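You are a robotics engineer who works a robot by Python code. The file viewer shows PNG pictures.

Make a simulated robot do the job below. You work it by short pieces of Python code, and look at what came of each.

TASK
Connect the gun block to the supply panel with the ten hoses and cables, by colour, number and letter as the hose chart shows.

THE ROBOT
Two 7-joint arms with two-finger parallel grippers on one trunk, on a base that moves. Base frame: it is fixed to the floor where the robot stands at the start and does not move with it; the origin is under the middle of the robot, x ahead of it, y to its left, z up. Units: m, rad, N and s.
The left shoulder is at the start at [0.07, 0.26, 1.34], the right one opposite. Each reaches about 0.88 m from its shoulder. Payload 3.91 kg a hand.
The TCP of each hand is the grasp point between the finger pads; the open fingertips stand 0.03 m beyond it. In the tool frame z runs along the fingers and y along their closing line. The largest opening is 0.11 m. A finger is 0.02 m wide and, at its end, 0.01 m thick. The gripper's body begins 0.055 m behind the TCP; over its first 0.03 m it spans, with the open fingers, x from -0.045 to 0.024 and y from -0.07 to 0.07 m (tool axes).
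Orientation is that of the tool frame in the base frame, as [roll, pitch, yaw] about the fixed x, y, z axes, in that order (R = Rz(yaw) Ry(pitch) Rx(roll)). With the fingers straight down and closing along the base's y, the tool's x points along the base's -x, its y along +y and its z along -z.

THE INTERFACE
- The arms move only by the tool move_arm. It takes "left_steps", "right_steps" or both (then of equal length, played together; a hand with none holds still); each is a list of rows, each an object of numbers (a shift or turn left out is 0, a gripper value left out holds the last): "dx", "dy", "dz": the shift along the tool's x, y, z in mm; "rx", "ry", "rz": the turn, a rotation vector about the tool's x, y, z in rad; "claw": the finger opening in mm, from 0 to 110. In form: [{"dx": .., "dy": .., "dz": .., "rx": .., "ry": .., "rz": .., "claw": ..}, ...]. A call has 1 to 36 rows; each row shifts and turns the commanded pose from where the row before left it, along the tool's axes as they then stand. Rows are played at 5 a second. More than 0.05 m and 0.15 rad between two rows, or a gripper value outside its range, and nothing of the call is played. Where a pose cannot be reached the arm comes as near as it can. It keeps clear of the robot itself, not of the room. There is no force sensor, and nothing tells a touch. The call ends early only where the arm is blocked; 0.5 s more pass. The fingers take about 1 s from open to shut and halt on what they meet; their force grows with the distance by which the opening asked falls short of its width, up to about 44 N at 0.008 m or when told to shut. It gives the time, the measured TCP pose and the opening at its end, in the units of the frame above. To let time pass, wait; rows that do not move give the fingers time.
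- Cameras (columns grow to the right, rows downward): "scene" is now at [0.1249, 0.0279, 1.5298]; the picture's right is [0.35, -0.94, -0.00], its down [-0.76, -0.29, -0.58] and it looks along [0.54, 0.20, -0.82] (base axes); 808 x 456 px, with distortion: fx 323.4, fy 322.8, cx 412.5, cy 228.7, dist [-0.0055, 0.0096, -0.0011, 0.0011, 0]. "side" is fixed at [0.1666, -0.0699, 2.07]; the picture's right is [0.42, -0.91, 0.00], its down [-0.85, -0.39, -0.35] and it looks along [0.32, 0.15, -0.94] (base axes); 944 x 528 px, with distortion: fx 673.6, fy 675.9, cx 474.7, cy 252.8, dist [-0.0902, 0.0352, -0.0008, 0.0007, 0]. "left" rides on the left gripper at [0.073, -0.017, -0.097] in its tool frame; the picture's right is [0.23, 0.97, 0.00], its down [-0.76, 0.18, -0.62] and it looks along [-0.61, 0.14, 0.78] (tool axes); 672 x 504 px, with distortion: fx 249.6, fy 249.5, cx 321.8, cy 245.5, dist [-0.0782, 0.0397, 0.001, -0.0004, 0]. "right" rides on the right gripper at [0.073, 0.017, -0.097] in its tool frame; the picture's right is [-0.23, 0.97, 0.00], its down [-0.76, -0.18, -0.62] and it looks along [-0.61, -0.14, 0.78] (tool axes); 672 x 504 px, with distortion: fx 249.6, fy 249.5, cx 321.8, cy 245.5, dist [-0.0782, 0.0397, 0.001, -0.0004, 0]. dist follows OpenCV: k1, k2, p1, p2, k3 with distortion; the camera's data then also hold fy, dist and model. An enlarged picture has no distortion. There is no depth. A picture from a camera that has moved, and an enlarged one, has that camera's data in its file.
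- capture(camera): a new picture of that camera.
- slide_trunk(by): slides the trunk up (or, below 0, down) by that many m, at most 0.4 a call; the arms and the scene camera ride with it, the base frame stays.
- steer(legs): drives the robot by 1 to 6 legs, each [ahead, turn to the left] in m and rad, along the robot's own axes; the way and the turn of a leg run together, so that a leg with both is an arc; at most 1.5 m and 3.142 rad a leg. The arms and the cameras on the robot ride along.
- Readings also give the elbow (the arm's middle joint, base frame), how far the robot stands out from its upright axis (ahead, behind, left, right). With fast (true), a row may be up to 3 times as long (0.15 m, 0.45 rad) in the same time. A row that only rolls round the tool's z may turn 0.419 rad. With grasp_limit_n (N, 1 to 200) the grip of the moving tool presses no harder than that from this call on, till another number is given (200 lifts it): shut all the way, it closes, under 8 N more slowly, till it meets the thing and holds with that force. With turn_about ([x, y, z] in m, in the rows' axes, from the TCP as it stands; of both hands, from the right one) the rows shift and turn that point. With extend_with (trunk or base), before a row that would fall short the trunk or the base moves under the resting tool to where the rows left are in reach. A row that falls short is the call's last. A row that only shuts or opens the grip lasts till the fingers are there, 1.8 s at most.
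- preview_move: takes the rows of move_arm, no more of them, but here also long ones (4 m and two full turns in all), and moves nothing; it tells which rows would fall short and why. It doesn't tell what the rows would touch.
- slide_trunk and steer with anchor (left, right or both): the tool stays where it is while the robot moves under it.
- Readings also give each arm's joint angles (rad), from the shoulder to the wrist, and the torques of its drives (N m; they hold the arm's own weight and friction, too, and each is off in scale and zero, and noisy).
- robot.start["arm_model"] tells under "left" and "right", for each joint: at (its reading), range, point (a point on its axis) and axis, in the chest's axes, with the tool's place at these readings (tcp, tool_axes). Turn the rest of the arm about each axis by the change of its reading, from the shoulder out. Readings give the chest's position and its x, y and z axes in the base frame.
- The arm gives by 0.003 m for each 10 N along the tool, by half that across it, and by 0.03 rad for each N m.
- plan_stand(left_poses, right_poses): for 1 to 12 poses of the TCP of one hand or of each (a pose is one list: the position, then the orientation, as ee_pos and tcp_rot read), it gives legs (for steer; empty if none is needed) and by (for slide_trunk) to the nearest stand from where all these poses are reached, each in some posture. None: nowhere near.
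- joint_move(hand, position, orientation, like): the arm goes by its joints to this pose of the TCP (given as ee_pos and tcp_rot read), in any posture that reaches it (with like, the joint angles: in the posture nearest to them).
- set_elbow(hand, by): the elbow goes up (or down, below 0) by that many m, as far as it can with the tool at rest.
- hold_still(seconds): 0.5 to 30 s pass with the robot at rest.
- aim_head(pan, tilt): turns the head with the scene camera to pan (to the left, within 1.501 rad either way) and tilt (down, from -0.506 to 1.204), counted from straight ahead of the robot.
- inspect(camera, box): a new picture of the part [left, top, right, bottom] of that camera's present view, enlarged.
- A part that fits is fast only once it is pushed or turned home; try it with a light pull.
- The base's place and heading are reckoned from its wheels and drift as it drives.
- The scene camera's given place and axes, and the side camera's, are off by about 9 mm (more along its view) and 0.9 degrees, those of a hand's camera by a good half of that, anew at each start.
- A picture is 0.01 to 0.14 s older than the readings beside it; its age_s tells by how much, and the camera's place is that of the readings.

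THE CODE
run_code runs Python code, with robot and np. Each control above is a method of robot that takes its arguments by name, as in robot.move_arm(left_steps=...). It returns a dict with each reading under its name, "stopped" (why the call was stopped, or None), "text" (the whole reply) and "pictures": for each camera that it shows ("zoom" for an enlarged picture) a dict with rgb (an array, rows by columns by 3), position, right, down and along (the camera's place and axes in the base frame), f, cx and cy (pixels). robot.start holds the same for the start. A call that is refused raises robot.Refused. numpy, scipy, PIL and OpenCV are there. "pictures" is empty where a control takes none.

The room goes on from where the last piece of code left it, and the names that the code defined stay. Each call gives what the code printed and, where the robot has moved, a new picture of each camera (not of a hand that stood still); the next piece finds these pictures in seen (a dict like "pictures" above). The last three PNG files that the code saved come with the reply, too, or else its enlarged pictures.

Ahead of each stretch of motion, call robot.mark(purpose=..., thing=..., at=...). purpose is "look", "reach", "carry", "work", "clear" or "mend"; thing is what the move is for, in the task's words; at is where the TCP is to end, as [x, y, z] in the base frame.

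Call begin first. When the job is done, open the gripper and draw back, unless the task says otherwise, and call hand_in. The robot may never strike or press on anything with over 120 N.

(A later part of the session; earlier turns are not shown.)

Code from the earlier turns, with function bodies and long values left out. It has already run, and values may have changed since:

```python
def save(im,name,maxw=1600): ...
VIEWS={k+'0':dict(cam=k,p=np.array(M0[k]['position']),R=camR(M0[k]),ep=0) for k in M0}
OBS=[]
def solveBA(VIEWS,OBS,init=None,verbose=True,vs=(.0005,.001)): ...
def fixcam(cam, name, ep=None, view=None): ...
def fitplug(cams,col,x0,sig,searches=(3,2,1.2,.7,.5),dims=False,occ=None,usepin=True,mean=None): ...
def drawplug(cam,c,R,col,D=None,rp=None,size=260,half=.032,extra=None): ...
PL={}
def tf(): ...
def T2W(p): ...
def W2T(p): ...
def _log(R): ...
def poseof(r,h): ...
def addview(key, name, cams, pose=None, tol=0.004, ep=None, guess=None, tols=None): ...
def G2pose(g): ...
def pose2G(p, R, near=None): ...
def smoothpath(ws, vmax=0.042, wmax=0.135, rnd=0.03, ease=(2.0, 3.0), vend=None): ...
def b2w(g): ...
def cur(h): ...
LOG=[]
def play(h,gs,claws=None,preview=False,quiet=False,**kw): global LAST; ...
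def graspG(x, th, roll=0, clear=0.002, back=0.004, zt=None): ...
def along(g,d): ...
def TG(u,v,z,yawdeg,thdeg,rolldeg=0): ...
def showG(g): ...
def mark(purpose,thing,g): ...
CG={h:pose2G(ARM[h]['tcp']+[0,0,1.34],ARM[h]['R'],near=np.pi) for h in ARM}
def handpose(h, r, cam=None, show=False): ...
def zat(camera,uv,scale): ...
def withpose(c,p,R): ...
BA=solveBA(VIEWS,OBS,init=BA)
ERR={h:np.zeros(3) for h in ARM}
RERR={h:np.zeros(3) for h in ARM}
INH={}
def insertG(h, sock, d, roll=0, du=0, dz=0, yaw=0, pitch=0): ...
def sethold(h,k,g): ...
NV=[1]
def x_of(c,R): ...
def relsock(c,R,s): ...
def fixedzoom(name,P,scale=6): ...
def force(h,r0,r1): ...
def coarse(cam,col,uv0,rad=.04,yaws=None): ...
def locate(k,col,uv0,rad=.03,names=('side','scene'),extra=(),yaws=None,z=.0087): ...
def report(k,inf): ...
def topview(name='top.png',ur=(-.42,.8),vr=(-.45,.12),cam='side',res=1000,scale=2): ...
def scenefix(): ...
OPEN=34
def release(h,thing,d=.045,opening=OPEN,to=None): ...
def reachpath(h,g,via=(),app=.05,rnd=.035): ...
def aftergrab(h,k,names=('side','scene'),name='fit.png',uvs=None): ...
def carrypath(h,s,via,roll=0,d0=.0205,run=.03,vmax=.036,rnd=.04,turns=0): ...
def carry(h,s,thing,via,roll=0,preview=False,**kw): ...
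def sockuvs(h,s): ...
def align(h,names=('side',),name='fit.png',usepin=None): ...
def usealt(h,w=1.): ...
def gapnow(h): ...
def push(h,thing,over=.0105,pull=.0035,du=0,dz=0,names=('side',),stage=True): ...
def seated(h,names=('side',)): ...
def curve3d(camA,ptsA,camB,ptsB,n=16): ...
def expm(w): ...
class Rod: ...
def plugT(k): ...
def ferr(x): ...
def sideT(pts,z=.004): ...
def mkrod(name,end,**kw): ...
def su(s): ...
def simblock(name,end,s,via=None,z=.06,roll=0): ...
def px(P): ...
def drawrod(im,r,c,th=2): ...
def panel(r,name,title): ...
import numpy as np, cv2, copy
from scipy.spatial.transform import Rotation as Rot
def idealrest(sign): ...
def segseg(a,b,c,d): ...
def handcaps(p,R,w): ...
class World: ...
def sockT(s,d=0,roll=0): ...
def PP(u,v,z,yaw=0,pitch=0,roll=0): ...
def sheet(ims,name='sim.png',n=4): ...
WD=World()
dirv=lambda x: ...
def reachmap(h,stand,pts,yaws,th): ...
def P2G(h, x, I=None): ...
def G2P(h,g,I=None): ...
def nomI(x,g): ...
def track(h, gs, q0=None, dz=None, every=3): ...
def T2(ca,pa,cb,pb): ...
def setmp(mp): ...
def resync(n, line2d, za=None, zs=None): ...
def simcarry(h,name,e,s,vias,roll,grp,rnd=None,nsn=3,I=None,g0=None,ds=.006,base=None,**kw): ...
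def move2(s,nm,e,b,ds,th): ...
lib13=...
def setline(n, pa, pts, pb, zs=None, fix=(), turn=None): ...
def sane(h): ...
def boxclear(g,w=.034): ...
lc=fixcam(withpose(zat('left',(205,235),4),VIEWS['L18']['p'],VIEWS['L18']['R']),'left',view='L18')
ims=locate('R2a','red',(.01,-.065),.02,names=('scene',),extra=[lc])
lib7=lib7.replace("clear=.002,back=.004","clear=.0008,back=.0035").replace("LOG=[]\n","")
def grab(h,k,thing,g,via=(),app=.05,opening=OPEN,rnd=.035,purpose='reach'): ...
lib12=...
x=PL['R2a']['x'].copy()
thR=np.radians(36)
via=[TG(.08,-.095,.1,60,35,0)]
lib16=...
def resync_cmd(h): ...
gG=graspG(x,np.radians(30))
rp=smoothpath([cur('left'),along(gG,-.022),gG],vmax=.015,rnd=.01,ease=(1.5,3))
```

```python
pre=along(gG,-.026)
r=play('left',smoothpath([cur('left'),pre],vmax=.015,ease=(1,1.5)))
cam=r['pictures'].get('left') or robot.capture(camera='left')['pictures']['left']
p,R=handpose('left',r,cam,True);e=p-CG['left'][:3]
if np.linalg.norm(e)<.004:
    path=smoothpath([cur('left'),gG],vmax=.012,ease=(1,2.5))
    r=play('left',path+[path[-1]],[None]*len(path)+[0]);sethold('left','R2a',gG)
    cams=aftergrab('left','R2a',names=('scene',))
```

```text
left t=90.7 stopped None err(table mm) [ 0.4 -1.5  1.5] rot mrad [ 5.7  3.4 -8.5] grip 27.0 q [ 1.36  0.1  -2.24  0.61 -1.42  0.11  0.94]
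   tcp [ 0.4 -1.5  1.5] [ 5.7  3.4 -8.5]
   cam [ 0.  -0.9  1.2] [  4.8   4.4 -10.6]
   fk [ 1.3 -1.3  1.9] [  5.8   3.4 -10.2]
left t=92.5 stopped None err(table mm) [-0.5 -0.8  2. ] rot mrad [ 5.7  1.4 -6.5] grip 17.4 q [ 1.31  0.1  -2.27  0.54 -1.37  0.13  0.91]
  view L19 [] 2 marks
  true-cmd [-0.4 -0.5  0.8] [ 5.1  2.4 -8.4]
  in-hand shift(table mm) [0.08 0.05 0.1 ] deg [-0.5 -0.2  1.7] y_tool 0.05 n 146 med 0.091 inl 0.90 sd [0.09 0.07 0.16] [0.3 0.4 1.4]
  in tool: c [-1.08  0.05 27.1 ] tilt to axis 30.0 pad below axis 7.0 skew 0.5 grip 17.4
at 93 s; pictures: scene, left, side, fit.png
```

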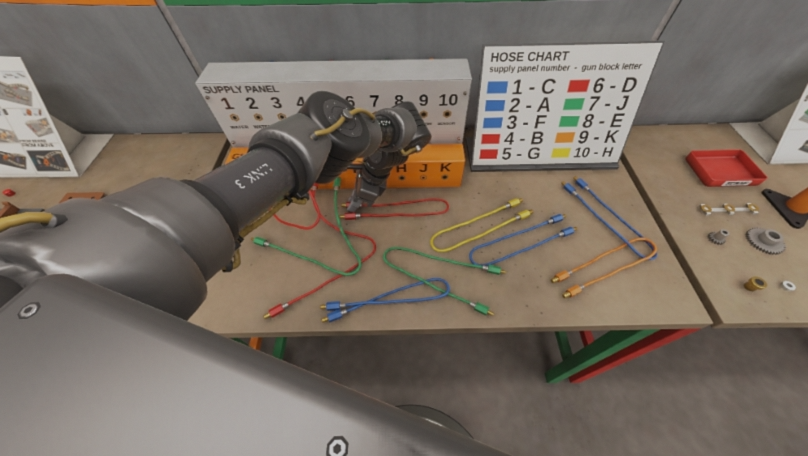

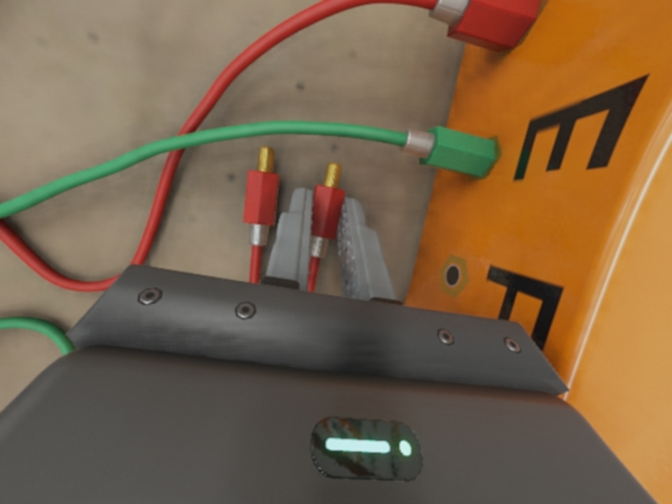

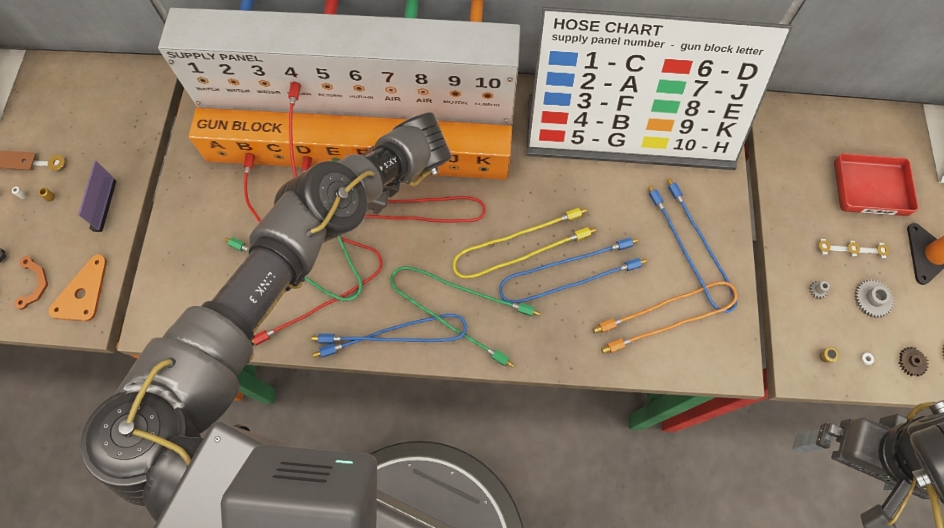

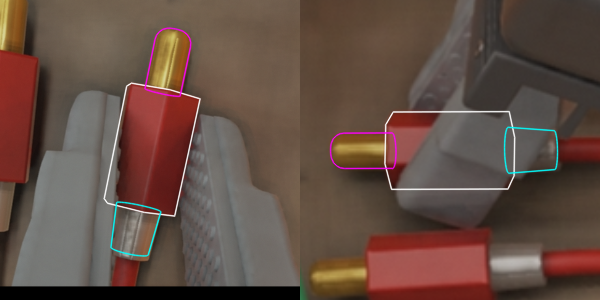

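```python
def nudge_cmd(h,dp,dr):
    p,R=G2pose(CG[h]);Rt=tf()[1];CG[h]=pose2G(p+Rt@np.array(dp)*1e-3,Rot.from_rotvec(Rt@np.array(dr)*1e-3).as_matrix()@R,near=CG[h][3])
nudge_cmd('left',[0,-.7,.8],[4.5,2.6,-7.5]);I0_LOG=len(LOG)
def guard(h,path):
    track(h,path)
    if not track.ok:
        r=play(h,path,preview=True)
        if 'every row is in reach' not in r['text']:raise RuntimeError('path not in reach; nothing moved')
lib12=lib12.replace("path=reachpath(h,g,via,app,rnd)\n    w0","path=reachpath(h,g,via,app,rnd);guard(h,path)\n    w0");exec(lib12)
lib13=lib13.replace("    mark('carry',thing,insertG(h,s,0,roll));return","    guard(h,path);mark('carry',thing,insertG(h,s,0,roll));return");exec(lib13)
vias=[PP(.022,-.085,.1,78),PP(.095,-.09,.19,35),PP(.087,-.075,.06,0)]
carry('left','G','red hose plug to gun block G',[P2G('left',v) for v in vias],roll=0,rnd=[.04,.05,.03])
cams=align('left',names=())
if sane('left'):
    usealt('left',.5);print(push('left','red hose plug into gun block G',names=()))
```

```text
margins 5:0.09 5:0.07 5:0.14 3:0.24 3:0.22 3:0.28 3:0.35
left t=96.4 stopped None err(table mm) [-1.7  2.  -1.3] rot mrad [ 3.4 -2.2  9.3] grip 17.4 q [ 1.48  0.51 -2.15  1.48 -0.82 -0.54 -0.25]
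  view L20 ['H'] 1 marks
  true-cmd [-1.7  1.2 -1.2] [ 4.9 -2.8  7.4]
  tip-socket u -1.95 z -0.91, face gap 19.27, yaw 0.4 pitch 0.3
  in-hand shift(table mm) [-0.02 -0.09 -0.01] deg [ 0.2 -0.  -0.4] y_tool 0.03 n 19 med 0.019 inl 1.00 sd [0.08 0.12 0.26] [0.4 0.7 1.1]
  tip-socket u -2.06 z -0.92, face gap 19.36, yaw 0.6 pitch 0.3
  entered: gap 7.7
  pressed: gap -0.7 force [ 1.5 17.8 -0.5]
  pulled: gap -1.5 force [-0.1 -6.7 -0.2]
  view L21 [] 0 marks
  true-cmd [-1.9  4.7 -1.2] [ 9.6 -6.7 -0.4]
  in-hand shift(table mm) [ 0.   -0.06  0.05] deg [ 0.2 -0.  -0.3] y_tool 0.04 n 19 med 0.015 inl 1.00 sd [0.09 0.14 0.37] [0.4 1.1 1.2]
  tip-socket u 0.13 z 0.25, face gap -0.59, yaw -0.2 pitch 0.2
True
at 100 s; pictures: scene, left, side, fit.png, seat.png
```

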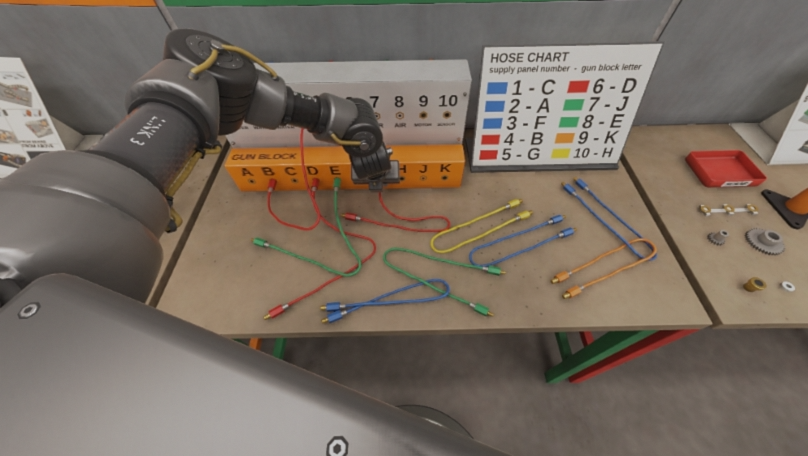

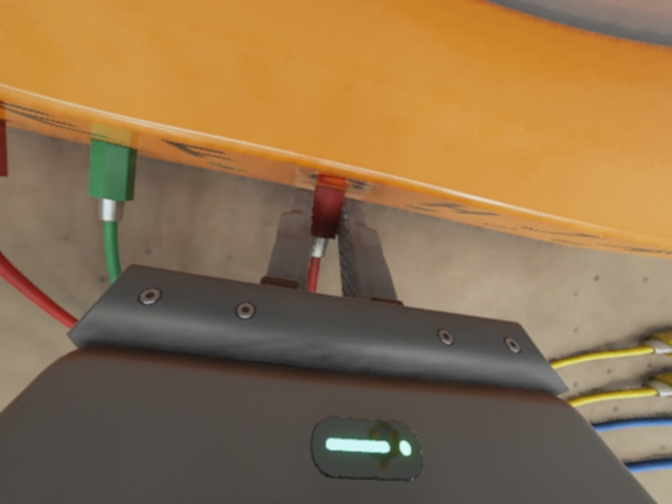

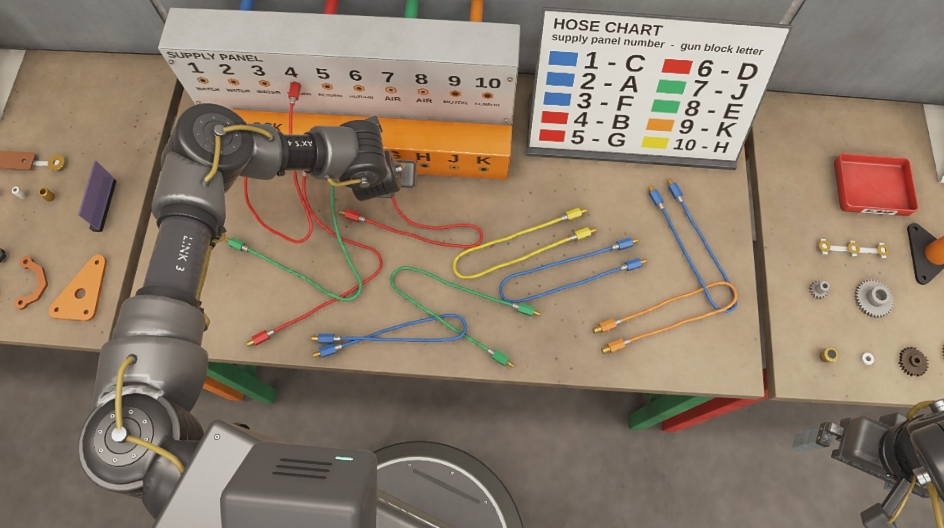

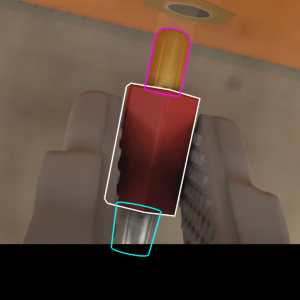

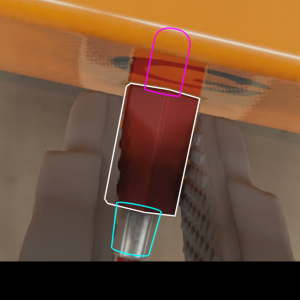

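```python
nudge_cmd('left',[-1.6,.9,-.5],[3.5,-4,3.5])
lib17=r'''
def headfix():
    # picture of the head camera with its pose refined on sockets and marks
    global BA
    zs=[zat('scene',uv,3) for uv in HEADUV];NV[0]+=1;key='S%d'%NV[0];got=addview(key,'scene',zs,tol=.003)
    BA=solveBA(VIEWS,OBS,init=BA,verbose=False);bad=[o for o,r in zip(OBS,BA['r']) if np.abs(r).max()>3]
    if bad:OBS[:]=[o for o in OBS if o not in bad]
    SV[0]=key;return len(got)
def locate2(k,col,uv0,rad=.03,names=('side','scene'),extra=(),yaws=None,z=.0085,show=True):
    P=T2W([uv0[0],uv0[1],.009]);cams=[]
    if 'scene' in names:n=headfix()
    for nm in names:cams.append(fixcam(fixedzoom(nm,P),nm,view=SV[0] if nm=='scene' else None))
    cams+=list(extra);bs=[coarse(c,col,uv0,rad,yaws) for c in cams];b=max(bs,key=lambda b:b[0])
    cams=[c for c,bb in zip(cams,bs) if bb[0]>.8 and np.hypot(bb[1]-b[1],bb[2]-b[2])<.012];print('  scores',[round(float(b[0]),2) for b in bs])
    x,inf=fitplug(cams,col,[*T2W([b[1],b[2],z]),BA['g'][2]+b[3],0,0],[.005,.005,.003 if len(cams)>1 else .0004,.2,.15 if len(cams)>1 else .03,.3])
    PL[k]=dict(col=col,x=x);report(k,inf)
    ims=[drawplug(c,*inf['un'][:2],col,size=300,half=.05) for c in cams]
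    if show:save(np.hstack(ims),'loc.png')
    return ims
'''
exec(lib17);SV=[None];HEADUV=[(350,150),(520,250)]
ims=locate2('R2b','red',(.015,-.1),.03)
gG=graspG(PL['R2b']['x'],np.radians(34));print(boxclear(gG))
release('left','red hose plug in G',d=.045,opening=32)
w=grab('left','R2b','last red hose, second plug',gG,via=[TG(.075,-.115,.11,50,33)],app=.05,rnd=.03,opening=32)
cams=aftergrab('left','R2b',names=('scene',))
```

```text
scores [1.55, 1.49]
  R2b [  11.3 -101.2    7.4] [75.  -0.2 -0.1] n 313 med 0.036 inl 1.00 sd [0.05 0.06 0.1 ]
block 52.2 table 0.8
  margins 5:0.48 5:0.17 5:0.09 5:0.07 5:0.14 5:0.15
left t=105.3 stopped None err(table mm) [-0.3 -0.3  0.8] rot mrad [-0.3  0.7 -1.7] grip 17.2 q [ 1.4   0.2  -2.28  1.08 -1.35 -0.11  1.09]
  view L23 [] 3 marks
  true-cmd [-0.8 -0.2  0.3] [-0.2  1.1 -0.8]
  in-hand shift(table mm) [-0.03  0.17  0.37] deg [0.1 0.7 0.1] y_tool 0.16 n 128 med 0.075 inl 0.84 sd [0.11 0.06 0.17] [0.3 0.4 1.6]
  in tool: c [-1.81  0.16 27.53] tilt to axis 33.5 pad below axis 6.6 skew -0.1 grip 17.2
at 105 s; pictures: scene, left, side, loc.png, fit.png
```

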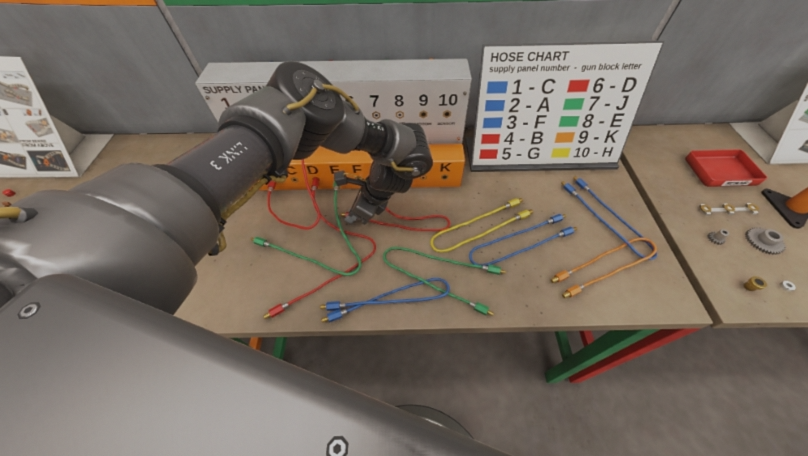

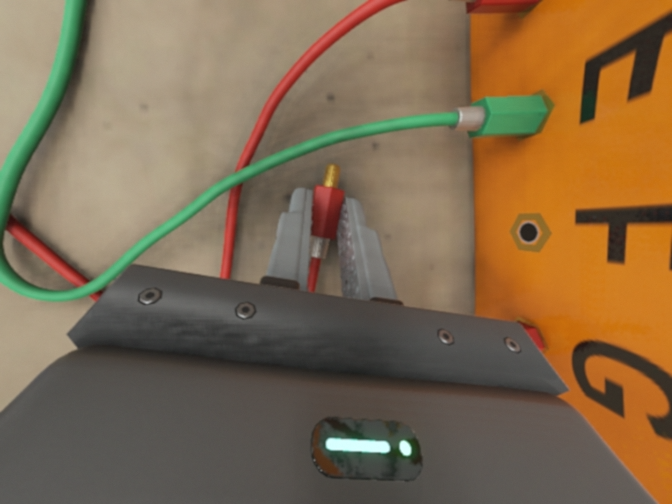

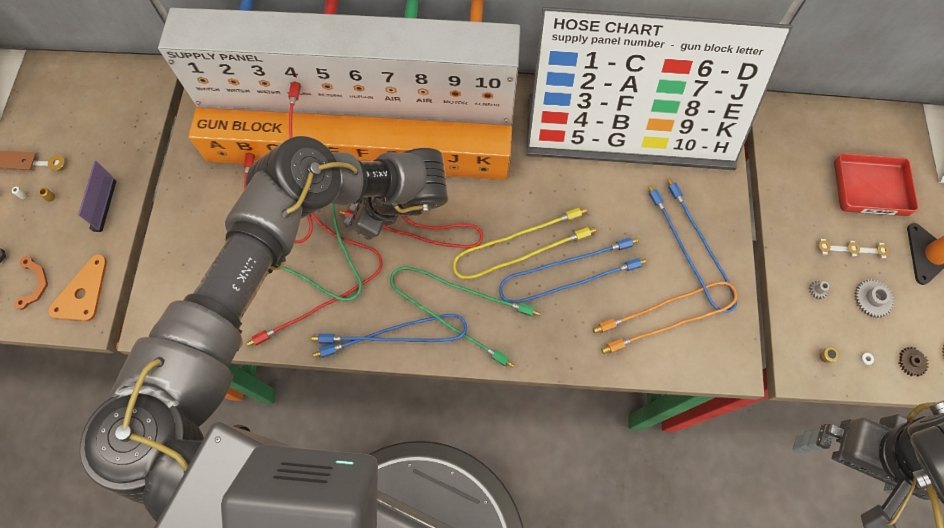

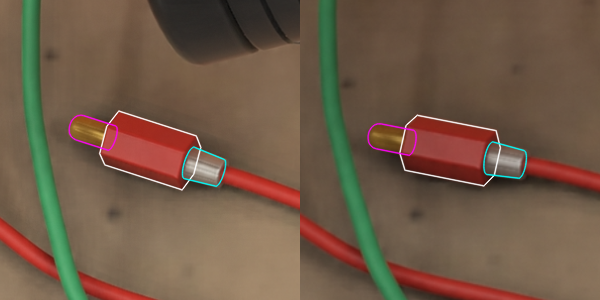

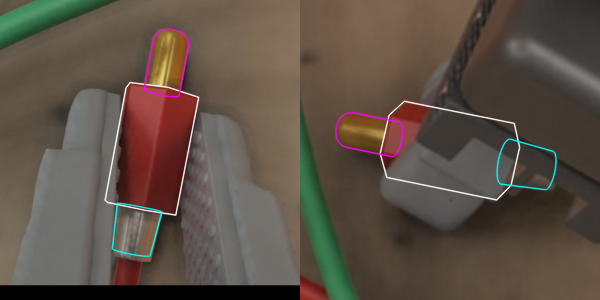

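```python
vias=[PP(.014,-.1,.08,68),PP(-.02,-.06,.205,10)]
carry('left','5','red hose plug to supply socket 5',[P2G('left',v) for v in vias],roll=0,rnd=[.04,.05])
cams=align('left',names=('side',))
if sane('left'):
    usealt('left',.5);print(push('left','red hose plug into supply socket 5',names=()))
```

```text
margins 5:0.12 5:0.11 3:0.20 3:0.22 3:0.30 3:0.37
left t=108.8 stopped None err(table mm) [ 2.3 -1.1  1.1] rot mrad [-3.5  4.7 -2.1] grip 17.2 q [ 1.81  0.8  -2.18  1.58 -0.88 -0.36 -0.48]
  view L24 [] 0 marks
  true-cmd [ 1.  -1.5  0.3] [-3.7  4.7 -2.3]
  tip-socket u 0.97 z 0.19, face gap 22.04, yaw -0.1 pitch -0.2
  in-hand shift(table mm) [-0.09 -0.07  0.12] deg [0.4 0.1 0.2] y_tool 0.08 n 72 med 0.049 inl 0.94 sd [0.07 0.1  0.26] [0.3 0.5 1.4]
  tip-socket u 0.69 z 0.37, face gap 22.11, yaw 0.3 pitch -0.1
  entered: gap 6.4
  pressed: gap -0.6 force [-2.  16.6  5.7]
  pulled: gap -1.0 force [ 1.  -1.8  1.1]
  view L25 [] 0 marks
  true-cmd [2.1 2.1 0.3] [-2.   2.5  1.7]
  in-hand shift(table mm) [ 0.   -0.13 -0.07] deg [ 0.1 -0.   0. ] y_tool 0.12 n 18 med 0.010 inl 1.00 sd [0.11 0.13 0.38] [0.4 1.1 1.6]
  tip-socket u 0.96 z -0.02, face gap -0.42, yaw 0.3 pitch 0.1
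True
at 112 s; pictures: scene, left, side, fit.png, seat.png
```

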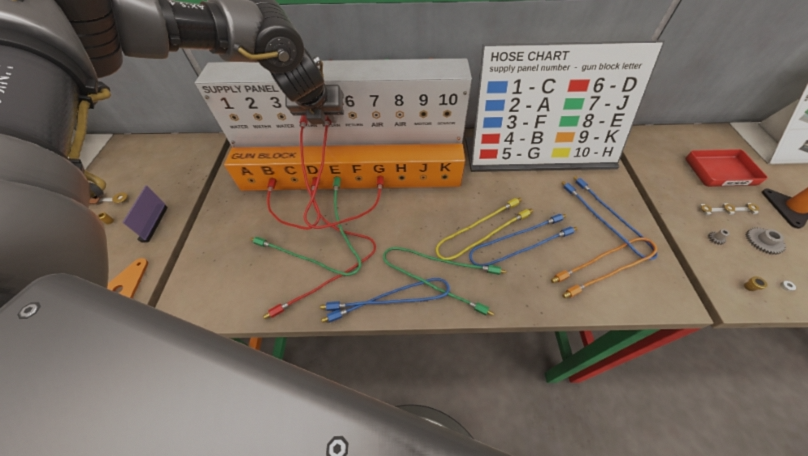

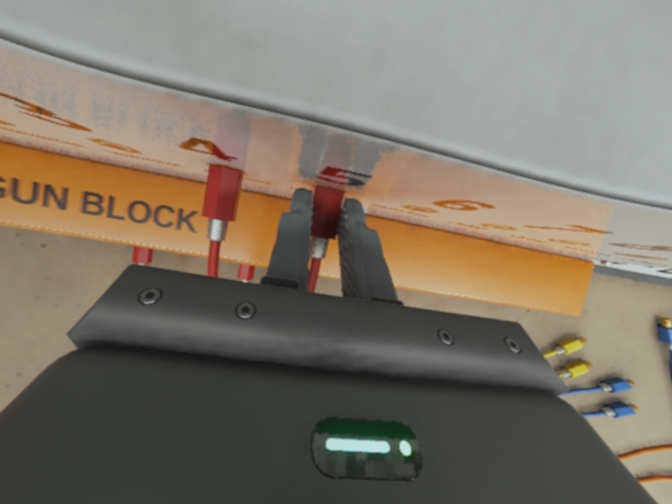

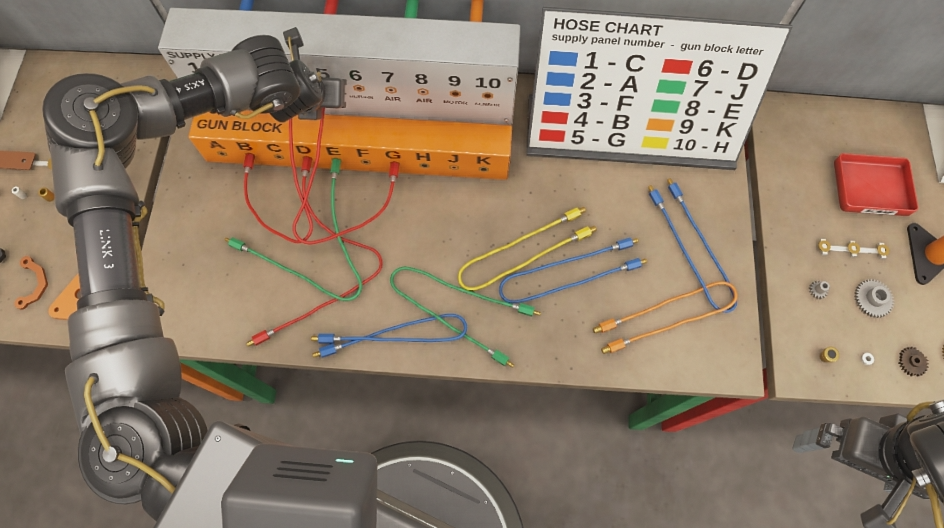

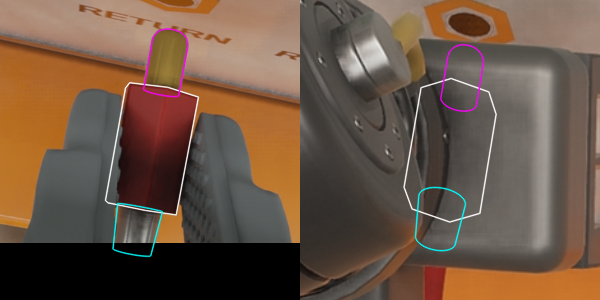

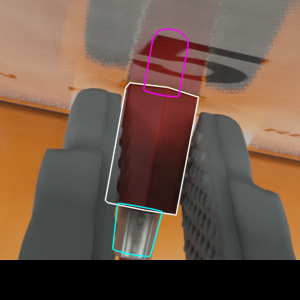

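```python
lib13=lib13.replace("play(h,[g(d) for d in(-.006,0,pull)],quiet=True)","play(h,[shift(g(d),v=k*float(ERR[h]@tf()[1][:,1])) for d,k in((-.006,0),(0,.5),(pull,1))],quiet=True)").replace("pull=.003","pull=.004");exec(lib13)
ims=locate2('G2a','green',(.36,-.268),.02,show=False)
for k,c,uv in[('G2b','green',(.315,-.36)),('Ya','yellow',(.443,-.068)),('Yb','yellow',(.461,-.108))]:
    P=T2W([*uv,.009]);cs=[fixcam(fixedzoom('side',P),'side'),fixcam(fixedzoom('scene',P),'scene',view=SV[0])];b=coarse(cs[0],c,uv,.02)
    x,inf=fitplug(cs,c,[*T2W([b[1],b[2],.0085]),BA['g'][2]+b[3],0,0],[.005,.005,.003,.2,.15,.3]);PL[k]=dict(col=c,x=x);report(k,inf)
tv=topview(ur=(-.1,.62),vr=(-.42,.02),res=1700,scale=2.2)
```

```text
scores [1.61, 1.58]
  G2a [ 357.7 -266.9    7.6] [-103.    -0.2    0. ] n 328 med 0.036 inl 0.91 sd [0.05 0.04 0.11]
  G2b [ 315.1 -360.2    7.7] [-119.4   -0.8   -0.4] n 348 med 0.037 inl 0.89 sd [0.04 0.05 0.13]
  Ya [440.6 -68.3   7.1] [-60.7   1.5  -1. ] n 309 med 0.060 inl 0.91 sd [0.1  0.04 0.17]
  Yb [ 461.9 -106.5    6.4] [-61.9   1.5  -1.3] n 308 med 0.053 inl 0.85 sd [0.11 0.04 0.2 ]
at 112 s; pictures: top.png
```

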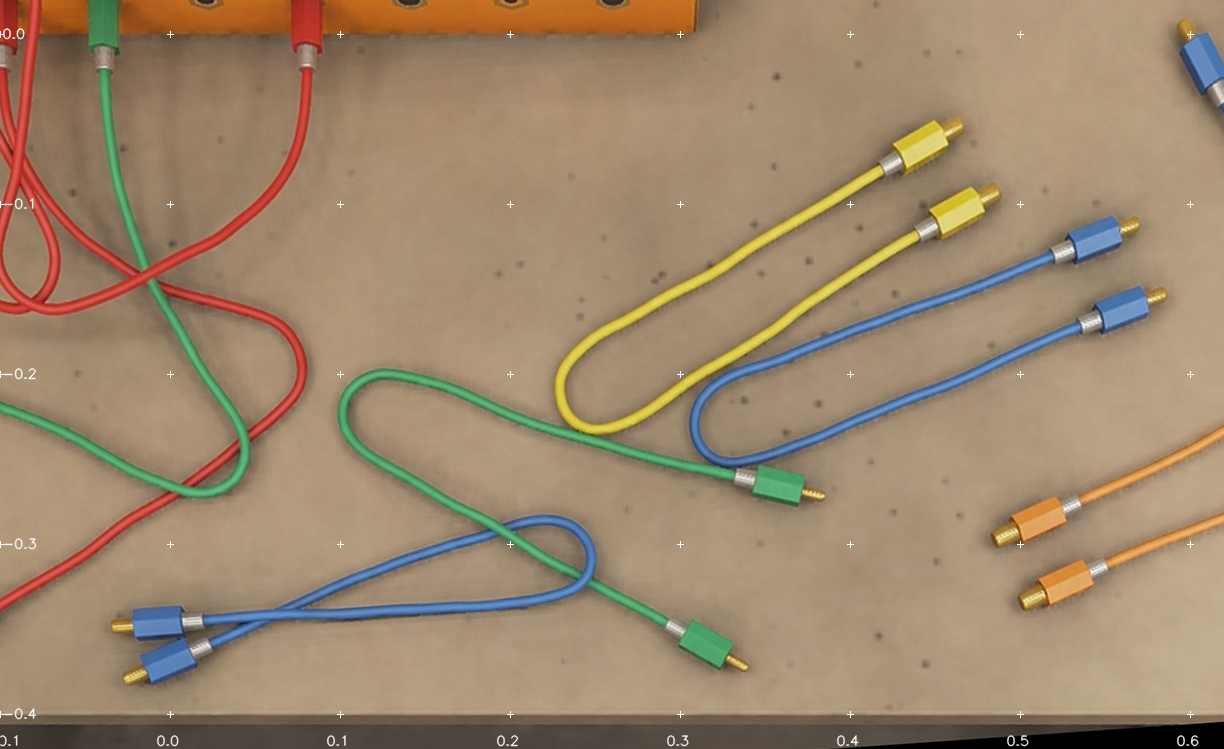

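```python
def flatten(k):
    x=PL[k]['x'];z=x[2]-BA['g'][8]
    if z<.0092 and abs(x[4])<.03:x[2]=BA['g'][8]+.0082;x[4]=0 if abs(x[4])>.01 else x[4]
for k in('G2a','G2b','Ya','Yb'):flatten(k)
setline('G2',plugT('G2a'),[(.27,-.243),(.2,-.222),(.14,-.2),(.105,-.21),(.11,-.245),(.16,-.272,.007),(.2,-.295,.011),(.245,-.32)],plugT('G2b'))
setline('Y',plugT('Ya'),[(.36,-.115),(.3,-.15),(.25,-.176),(.23,-.205),(.25,-.232),(.29,-.214),(.35,-.175),(.4,-.14)],plugT('Yb'))
setline('R2',sockT('G'),[(.078,-.09,.045),(.04,-.135,.055),(-.01,-.165,.07),(-.055,-.185,.085),(-.08,-.16,.1),(-.06,-.1,.135),(-.035,-.03,.172)],sockT('5'),fix=(0,1))
wq=WD.only(['G2','B1','Y','B2']);wq.settle(8);WD.merge(wq);wq=WD.only(['R2','R1']);wq.settle(15);WD.merge(wq)
th2=np.radians(34);gG=graspG(PL['G2a']['x'],th2);I=nomI(PL['G2a']['x'],gG)
up=[PP(.34,-.27,.14,-100),PP(.22,-.27,.45,-85),PP(.11,-.27,.575,-70)]
down=[PP(.3,-.21,.53,-45),PP(.2,-.11,.33,-35),PP(.19,-.085,.15,-15),PP(.204,-.075,.055,0)]
wq,im,path=simcarry('left','G2',0,'J',up+down,0,['G2','B1','Y','R2'],rnd=[.05,.06,.01,.05,.06,.05,.03],nsn=7,I=I,g0=gG,ds=.007);sheet(im)
g1=along(cur('left'),-.045);via=[TG(.13,-.17,.24,-45,34)]
q=track('left',smoothpath([g1]+via+[along(gG,-.05),gG]));track('left',path,q)
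```

```text
G2 fixed | [ 299 -252    8] [-104    0    0]
  B1 [  -2 -348    8] [88 -1  0] | [   0 -371    8] [105   2   0]
  Y [440 -68   8] [-58   0   0] | [ 464 -106    8] [-59   0   0]
  R2 fixed | fixed
  rows 42 max contact 0.17
  margins 3:0.46 3:0.52 4:0.34 4:0.49 3:0.63 3:0.62 3:0.64
  margins 3:0.67 2:0.76 4:0.56 4:0.40 4:0.33 5:0.32 5:0.19 5:0.26 5:0.29 5:0.36 5:0.42 5:0.45 5:0.45 3:0.49 3:0.53
at 112 s; pictures: sim.png
```

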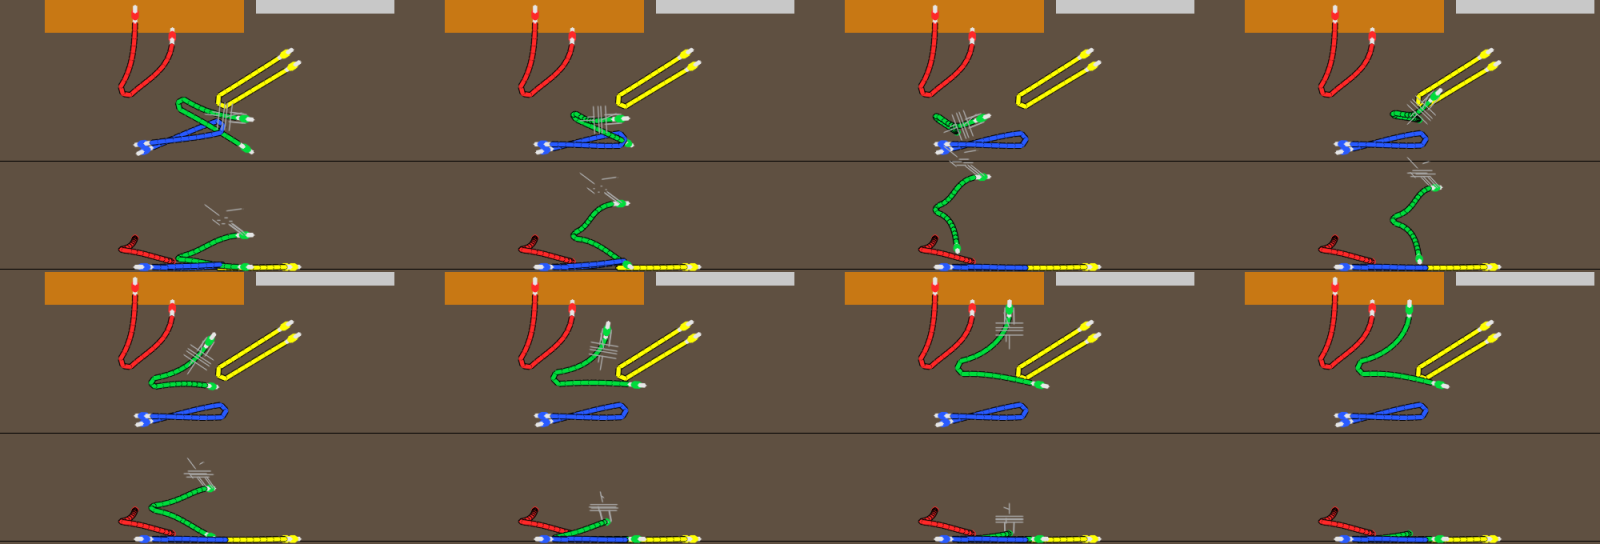

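```python
def fwd(g,d,dz=0):
    g=g.copy();g[:3]+=np.array([np.cos(g[3])*d,np.sin(g[3])*d,dz]);return g
def grab_slide(h,k,thing,g,via,land,opening,purpose='reach',rnd=.04,mid=()):
    mark(purpose,thing,g)
    p1=smoothpath([cur(h)]+list(via)+[fwd(along(land,-.03),0,.025),land],rnd=rnd,ease=(1.5,4));p2=smoothpath([land]+list(mid)+[g],vmax=.008,rnd=.004,ease=(1,2));path=p1+p2;guard(h,path)
    w0=LAST[h+'_grip_width']*1e3;n=len(p1)
    claws=[None]*len(path) if abs(w0-opening)<1.5 else list(np.interp(np.arange(len(path)),[0,max(1,n*.5)],[w0+(opening-w0)*.2,opening]))
    r=play(h,path+[path[-1]],claws+[0]);sethold(h,k,g);return r[h+'_grip_width']
release('left','red hose plug in 5',d=.045,opening=30)
w=grab_slide('left','G2a','second green hose plug',gG,via,fwd(gG,.022,.001),26)
cams=aftergrab('left','G2a',names=('side','scene'))
```

```text
margins 3:0.47 4:0.52 4:0.35 4:0.48 3:0.65 3:0.63 2:0.62 3:0.66 2:0.67
left t=119.5 stopped None err(table mm) [ 1.2 -0.8 -0.2] rot mrad [-1.1  4.8 -1.2] grip 17.4 q [ 1.35  0.2  -2.14  1.46 -0.36 -0.03 -1.79]
  view L27 [] 7 marks
  true-cmd [ 1.1 -1.   0.3] [-1.   4.8 -1. ]
  in-hand shift(table mm) [-0.55 -0.1  -0.28] deg [ 0.4 -0.3  0.7] y_tool 0.22 n 193 med 0.053 inl 0.94 sd [0.09 0.04 0.15] [0.2 0.4 1.7]
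  in tool: c [-2.51  0.22 26.73] tilt to axis 34.3 pad below axis 6.9 skew -0.4 grip 17.4
at 120 s; pictures: scene, left, side, fit.png
```

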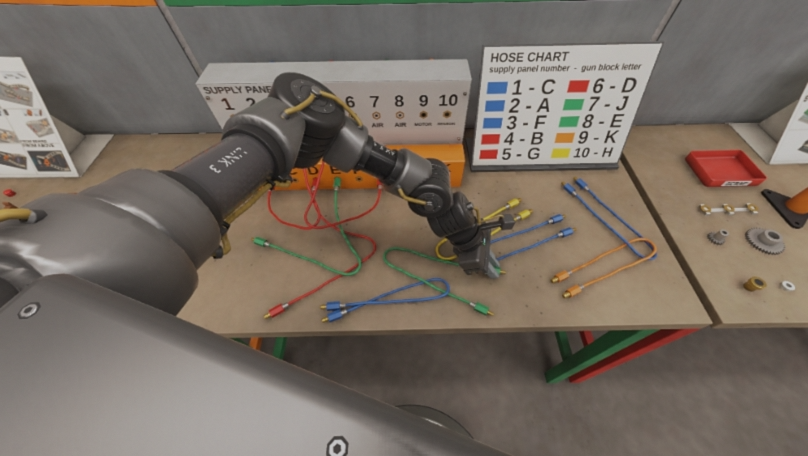

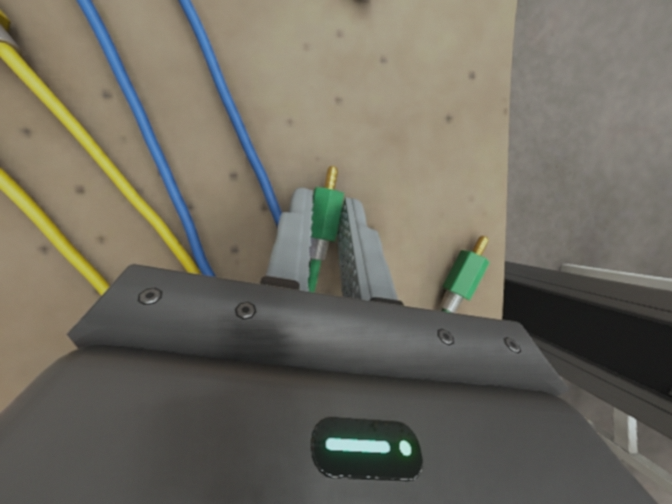

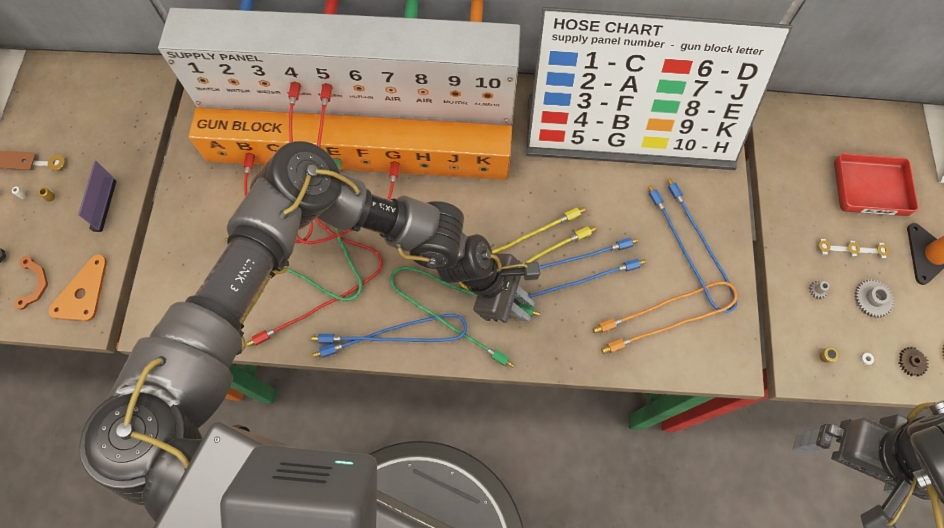

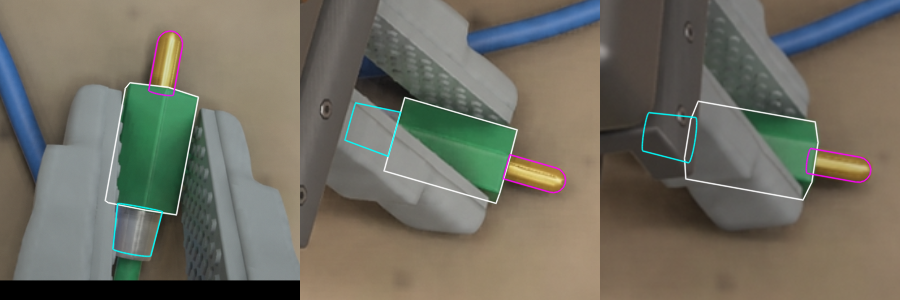

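```python
path=smoothpath([cur('left')]+[P2G('left',v) for v in up],vmax=.036,rnd=.06,ease=(2.5,4));guard('left',path)
mark('carry','second green hose, out of the blue hose, to gun block J',insertG('left','J',0))
r=play('left',path)
z=zat('scene',(400,270),2.8);save(z['rgb'],'a.png')
```

```text
margins 3:0.48 3:0.58 4:0.56 4:0.40 4:0.33 4:0.33 5:0.28 5:0.25
left t=124.2 stopped None err(table mm) [ 1.2 -0.4  1.4] rot mrad [-0.4 -0.3 -7.4] grip 17.4 q [ 2.67  0.86 -1.8   2.11 -1.09  0.63 -0.86]
at 125 s; pictures: scene, left, side, a.png
```

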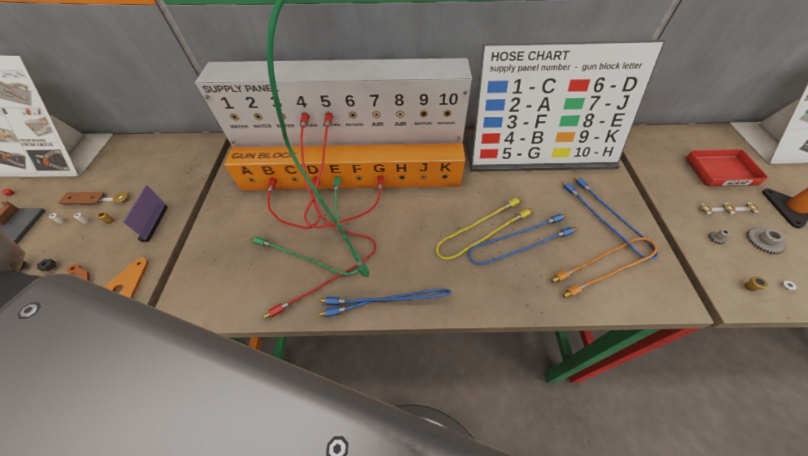

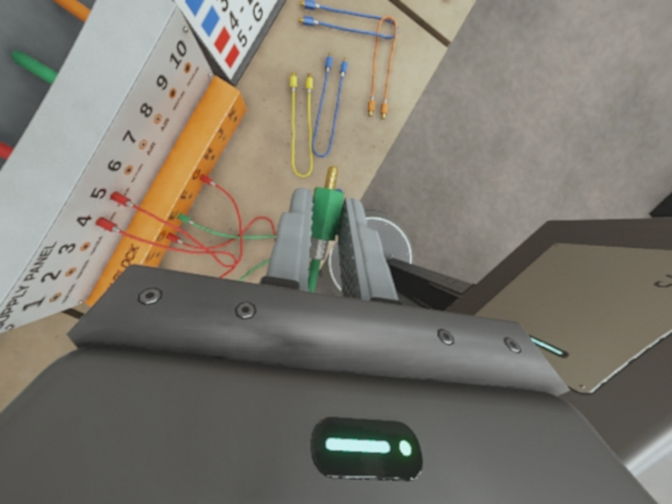

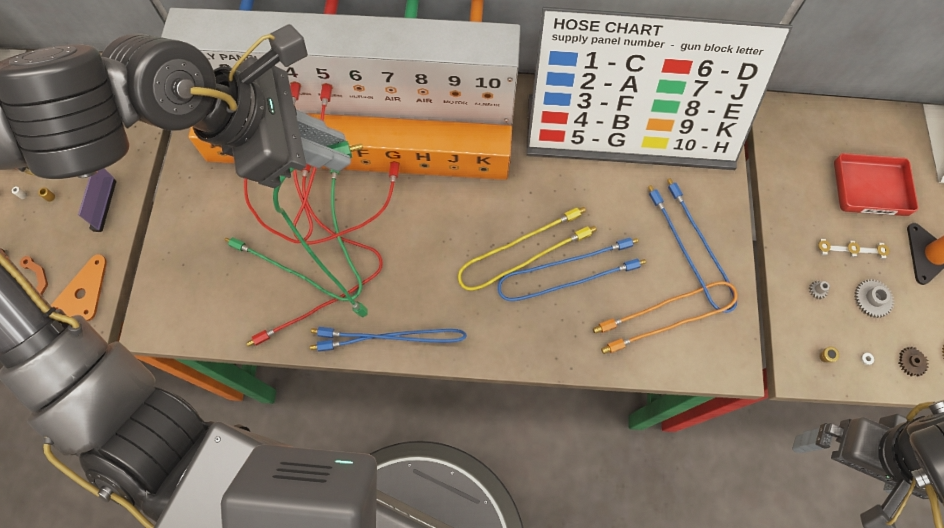

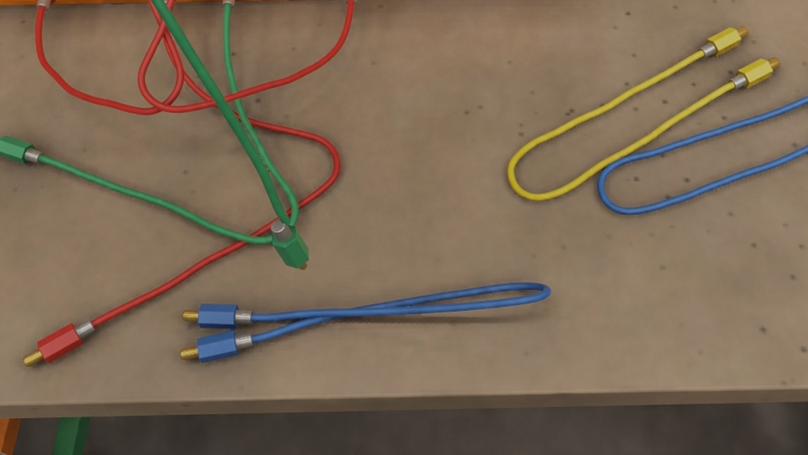

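```python
down=[PP(.335,-.245,.535,-45),PP(.21,-.115,.33,-35),PP(.195,-.085,.15,-15),PP(.204,-.075,.055,0)]
carry('left','J','green hose plug to gun block J',[P2G('left',v) for v in down],roll=0,rnd=[.04,.06,.05,.03],vmax=.034)
cams=align('left',names=('side',))
if sane('left'):
    usealt('left',.5);print(push('left','green hose plug into gun block J',names=()))
```

```text
margins 1:0.32 5:0.39 5:0.38 5:0.39 5:0.43 5:0.47 3:0.46 3:0.44 3:0.46 3:0.50
left t=130.4 stopped None err(table mm) [ 2.5  0.1 -2.1] rot mrad [-3.8  5.5 -4.4] grip 17.4 q [ 1.46  0.2  -2.16  1.25 -0.89 -0.52 -0.13]
  view L28 ['H', 'J', 'K'] 2 marks
  true-cmd [ 2.4 -0.7 -1.5] [-2.7  5.4 -4.5]
  tip-socket u 2.42 z -1.64, face gap 21.25, yaw -0.3 pitch -0.2
  in-hand shift(table mm) [ 0.01 -0.08  0.05] deg [-0.3  0.   0.2] y_tool 0.23 n 20 med 0.026 inl 0.95 sd [0.1  0.19 0.27] [0.4 0.7 1.6]
  tip-socket u 2.57 z -1.58, face gap 21.34, yaw -0.5 pitch -0.1
  entered: gap 6.7
  pressed: gap -0.7 force [-0.5 17.2  4.5]
  pulled: gap 0.3 force [-1.9 -4.7  3.9]
  view L29 [] 3 marks
  true-cmd [ 1.7  4.  -1.2] [-0.1  0.6 -4.4]
  in-hand shift(table mm) [-0.01  0.02  0.25] deg [-0.2  0.  -0.2] y_tool 0.21 n 21 med 0.021 inl 0.95 sd [0.12 0.17 0.4 ] [0.4 1.1 1.6]
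  tip-socket u -0.51 z 0.67, face gap -0.18, yaw -0.2 pitch 0.2
True
at 134 s; pictures: scene, left, side, fit.png, seat.png
```

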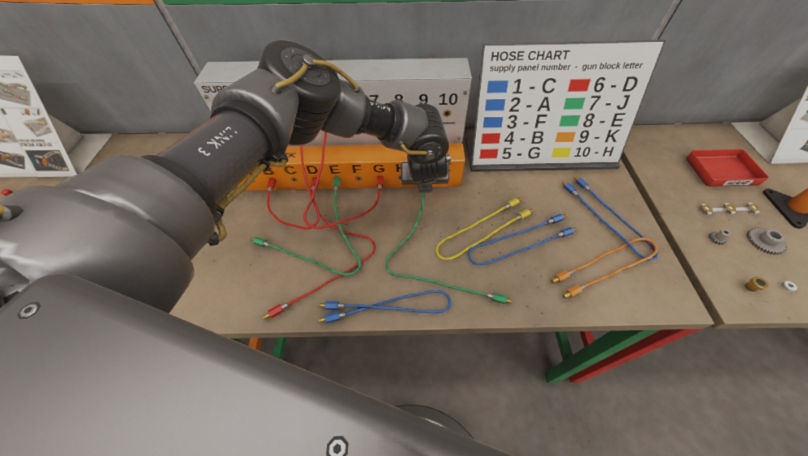

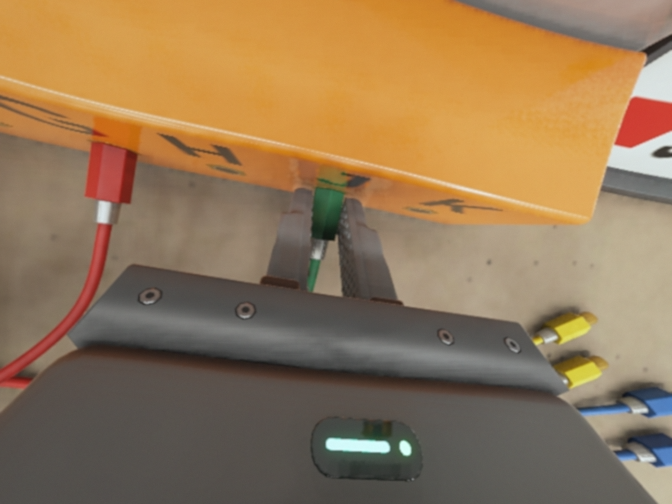

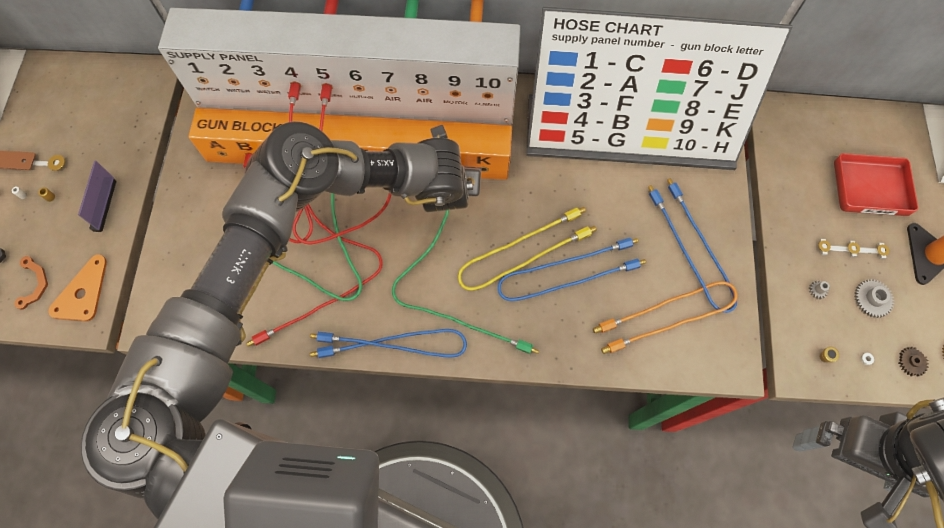

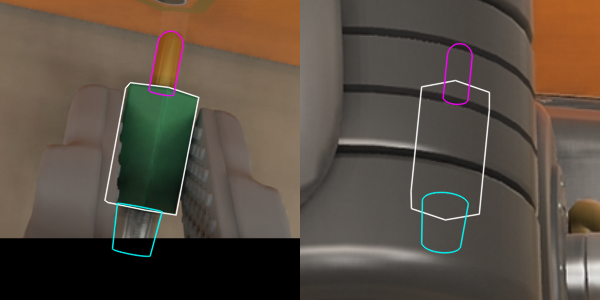

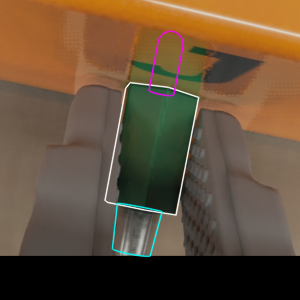

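```python
LOG0={'left':None,'right':0}
def refit_cmd(h,apply=True):
    A=[];b=[];Rt=tf()[1];c0=CG[h][:3].copy();ix=[]
    for i in range(LOG0[h],len(LOG)):
        hh,g,r=LOG[i]
        if hh!=h:continue
        ix.append(i);t=W2T(b2w(g)[:3])
        if r[h+'_grip_width']<.02 and ((t[1]>-.047 and t[2]<.12) or t[1]>.023):continue
        p,R=poseof(r,h);pc,Rc=G2pose(g);d=pc-c0;K=np.array([[0,d[2],-d[1]],[-d[2],0,d[0]],[d[1],-d[0],0]])
        A+=[np.c_[np.eye(3),K]/.0011,np.c_[np.zeros((3,3)),np.eye(3)]/.003];b+=[(p-pc)/.0011,_log(R@Rc.T)/.003]
    n=len(A)//2;x=np.linalg.lstsq(np.vstack(A),np.concatenate(b),rcond=None)[0];print('  cmd offset',n,(x[:3]@Rt*1e3).round(1),(x[3:]@Rt*1e3).round(1))
    dR=Rot.from_rotvec(x[3:]).as_matrix()
    def tr(g):
        p,R=G2pose(g);return pose2G(c0+dR@(p-c0)+x[:3],dR@R,near=g[3])
    if apply:
        CG[h]=tr(CG[h])
        for i in ix:LOG[i]=(h,tr(LOG[i][1]),LOG[i][2])
LOG0['left']=[i for i,l in enumerate(LOG) if l[2]['clock']>100.6][0]
refit_cmd('left')
ims=locate2('G2b','green',(.355,-.335),.03);flatten('G2b')
gG=graspG(PL['G2b']['x'],np.radians(42),back=.004)
release('left','green hose plug in J',d=.045)
w=grab('left','G2b','second green hose, second plug',gG,via=[TG(.25,-.22,.15,-65,38)],app=.055,rnd=.05)
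cams=aftergrab('left','G2b',names=('side','scene'))
```

```text
cmd offset 7 [ 1.3 -0.3  0.1] [-1.   2.9 -2.8]
  scores [1.61, 1.59]
  G2b [ 357.6 -336.6    7.8] [-108.1   -0.1   -0.1] n 329 med 0.036 inl 0.95 sd [0.05 0.05 0.13]
  margins 5:0.47 3:0.48 3:0.48 3:0.50 3:0.51 3:0.52 3:0.55
left t=139.8 stopped None err(table mm) [0.2 0.5 1.5] rot mrad [ 0.   1.1 -1.6] grip 17.4 q [ 1.3   0.25 -2.17  1.62 -0.18 -0.11 -1.89]
  view L31 [] 7 marks
  true-cmd [-0.6 -0.2  0.7] [ 0.1  0.2 -0.7]
  in-hand shift(table mm) [ 0.05 -0.16  0.18] deg [0.  0.1 0.4] y_tool 0.13 n 222 med 0.052 inl 0.95 sd [0.07 0.04 0.12] [0.2 0.3 1. ]
  in tool: c [-1.3   0.13 28.56] tilt to axis 41.9 pad below axis 6.9 skew -0.0 grip 17.4
at 140 s; pictures: scene, left, side, loc.png, fit.png
```

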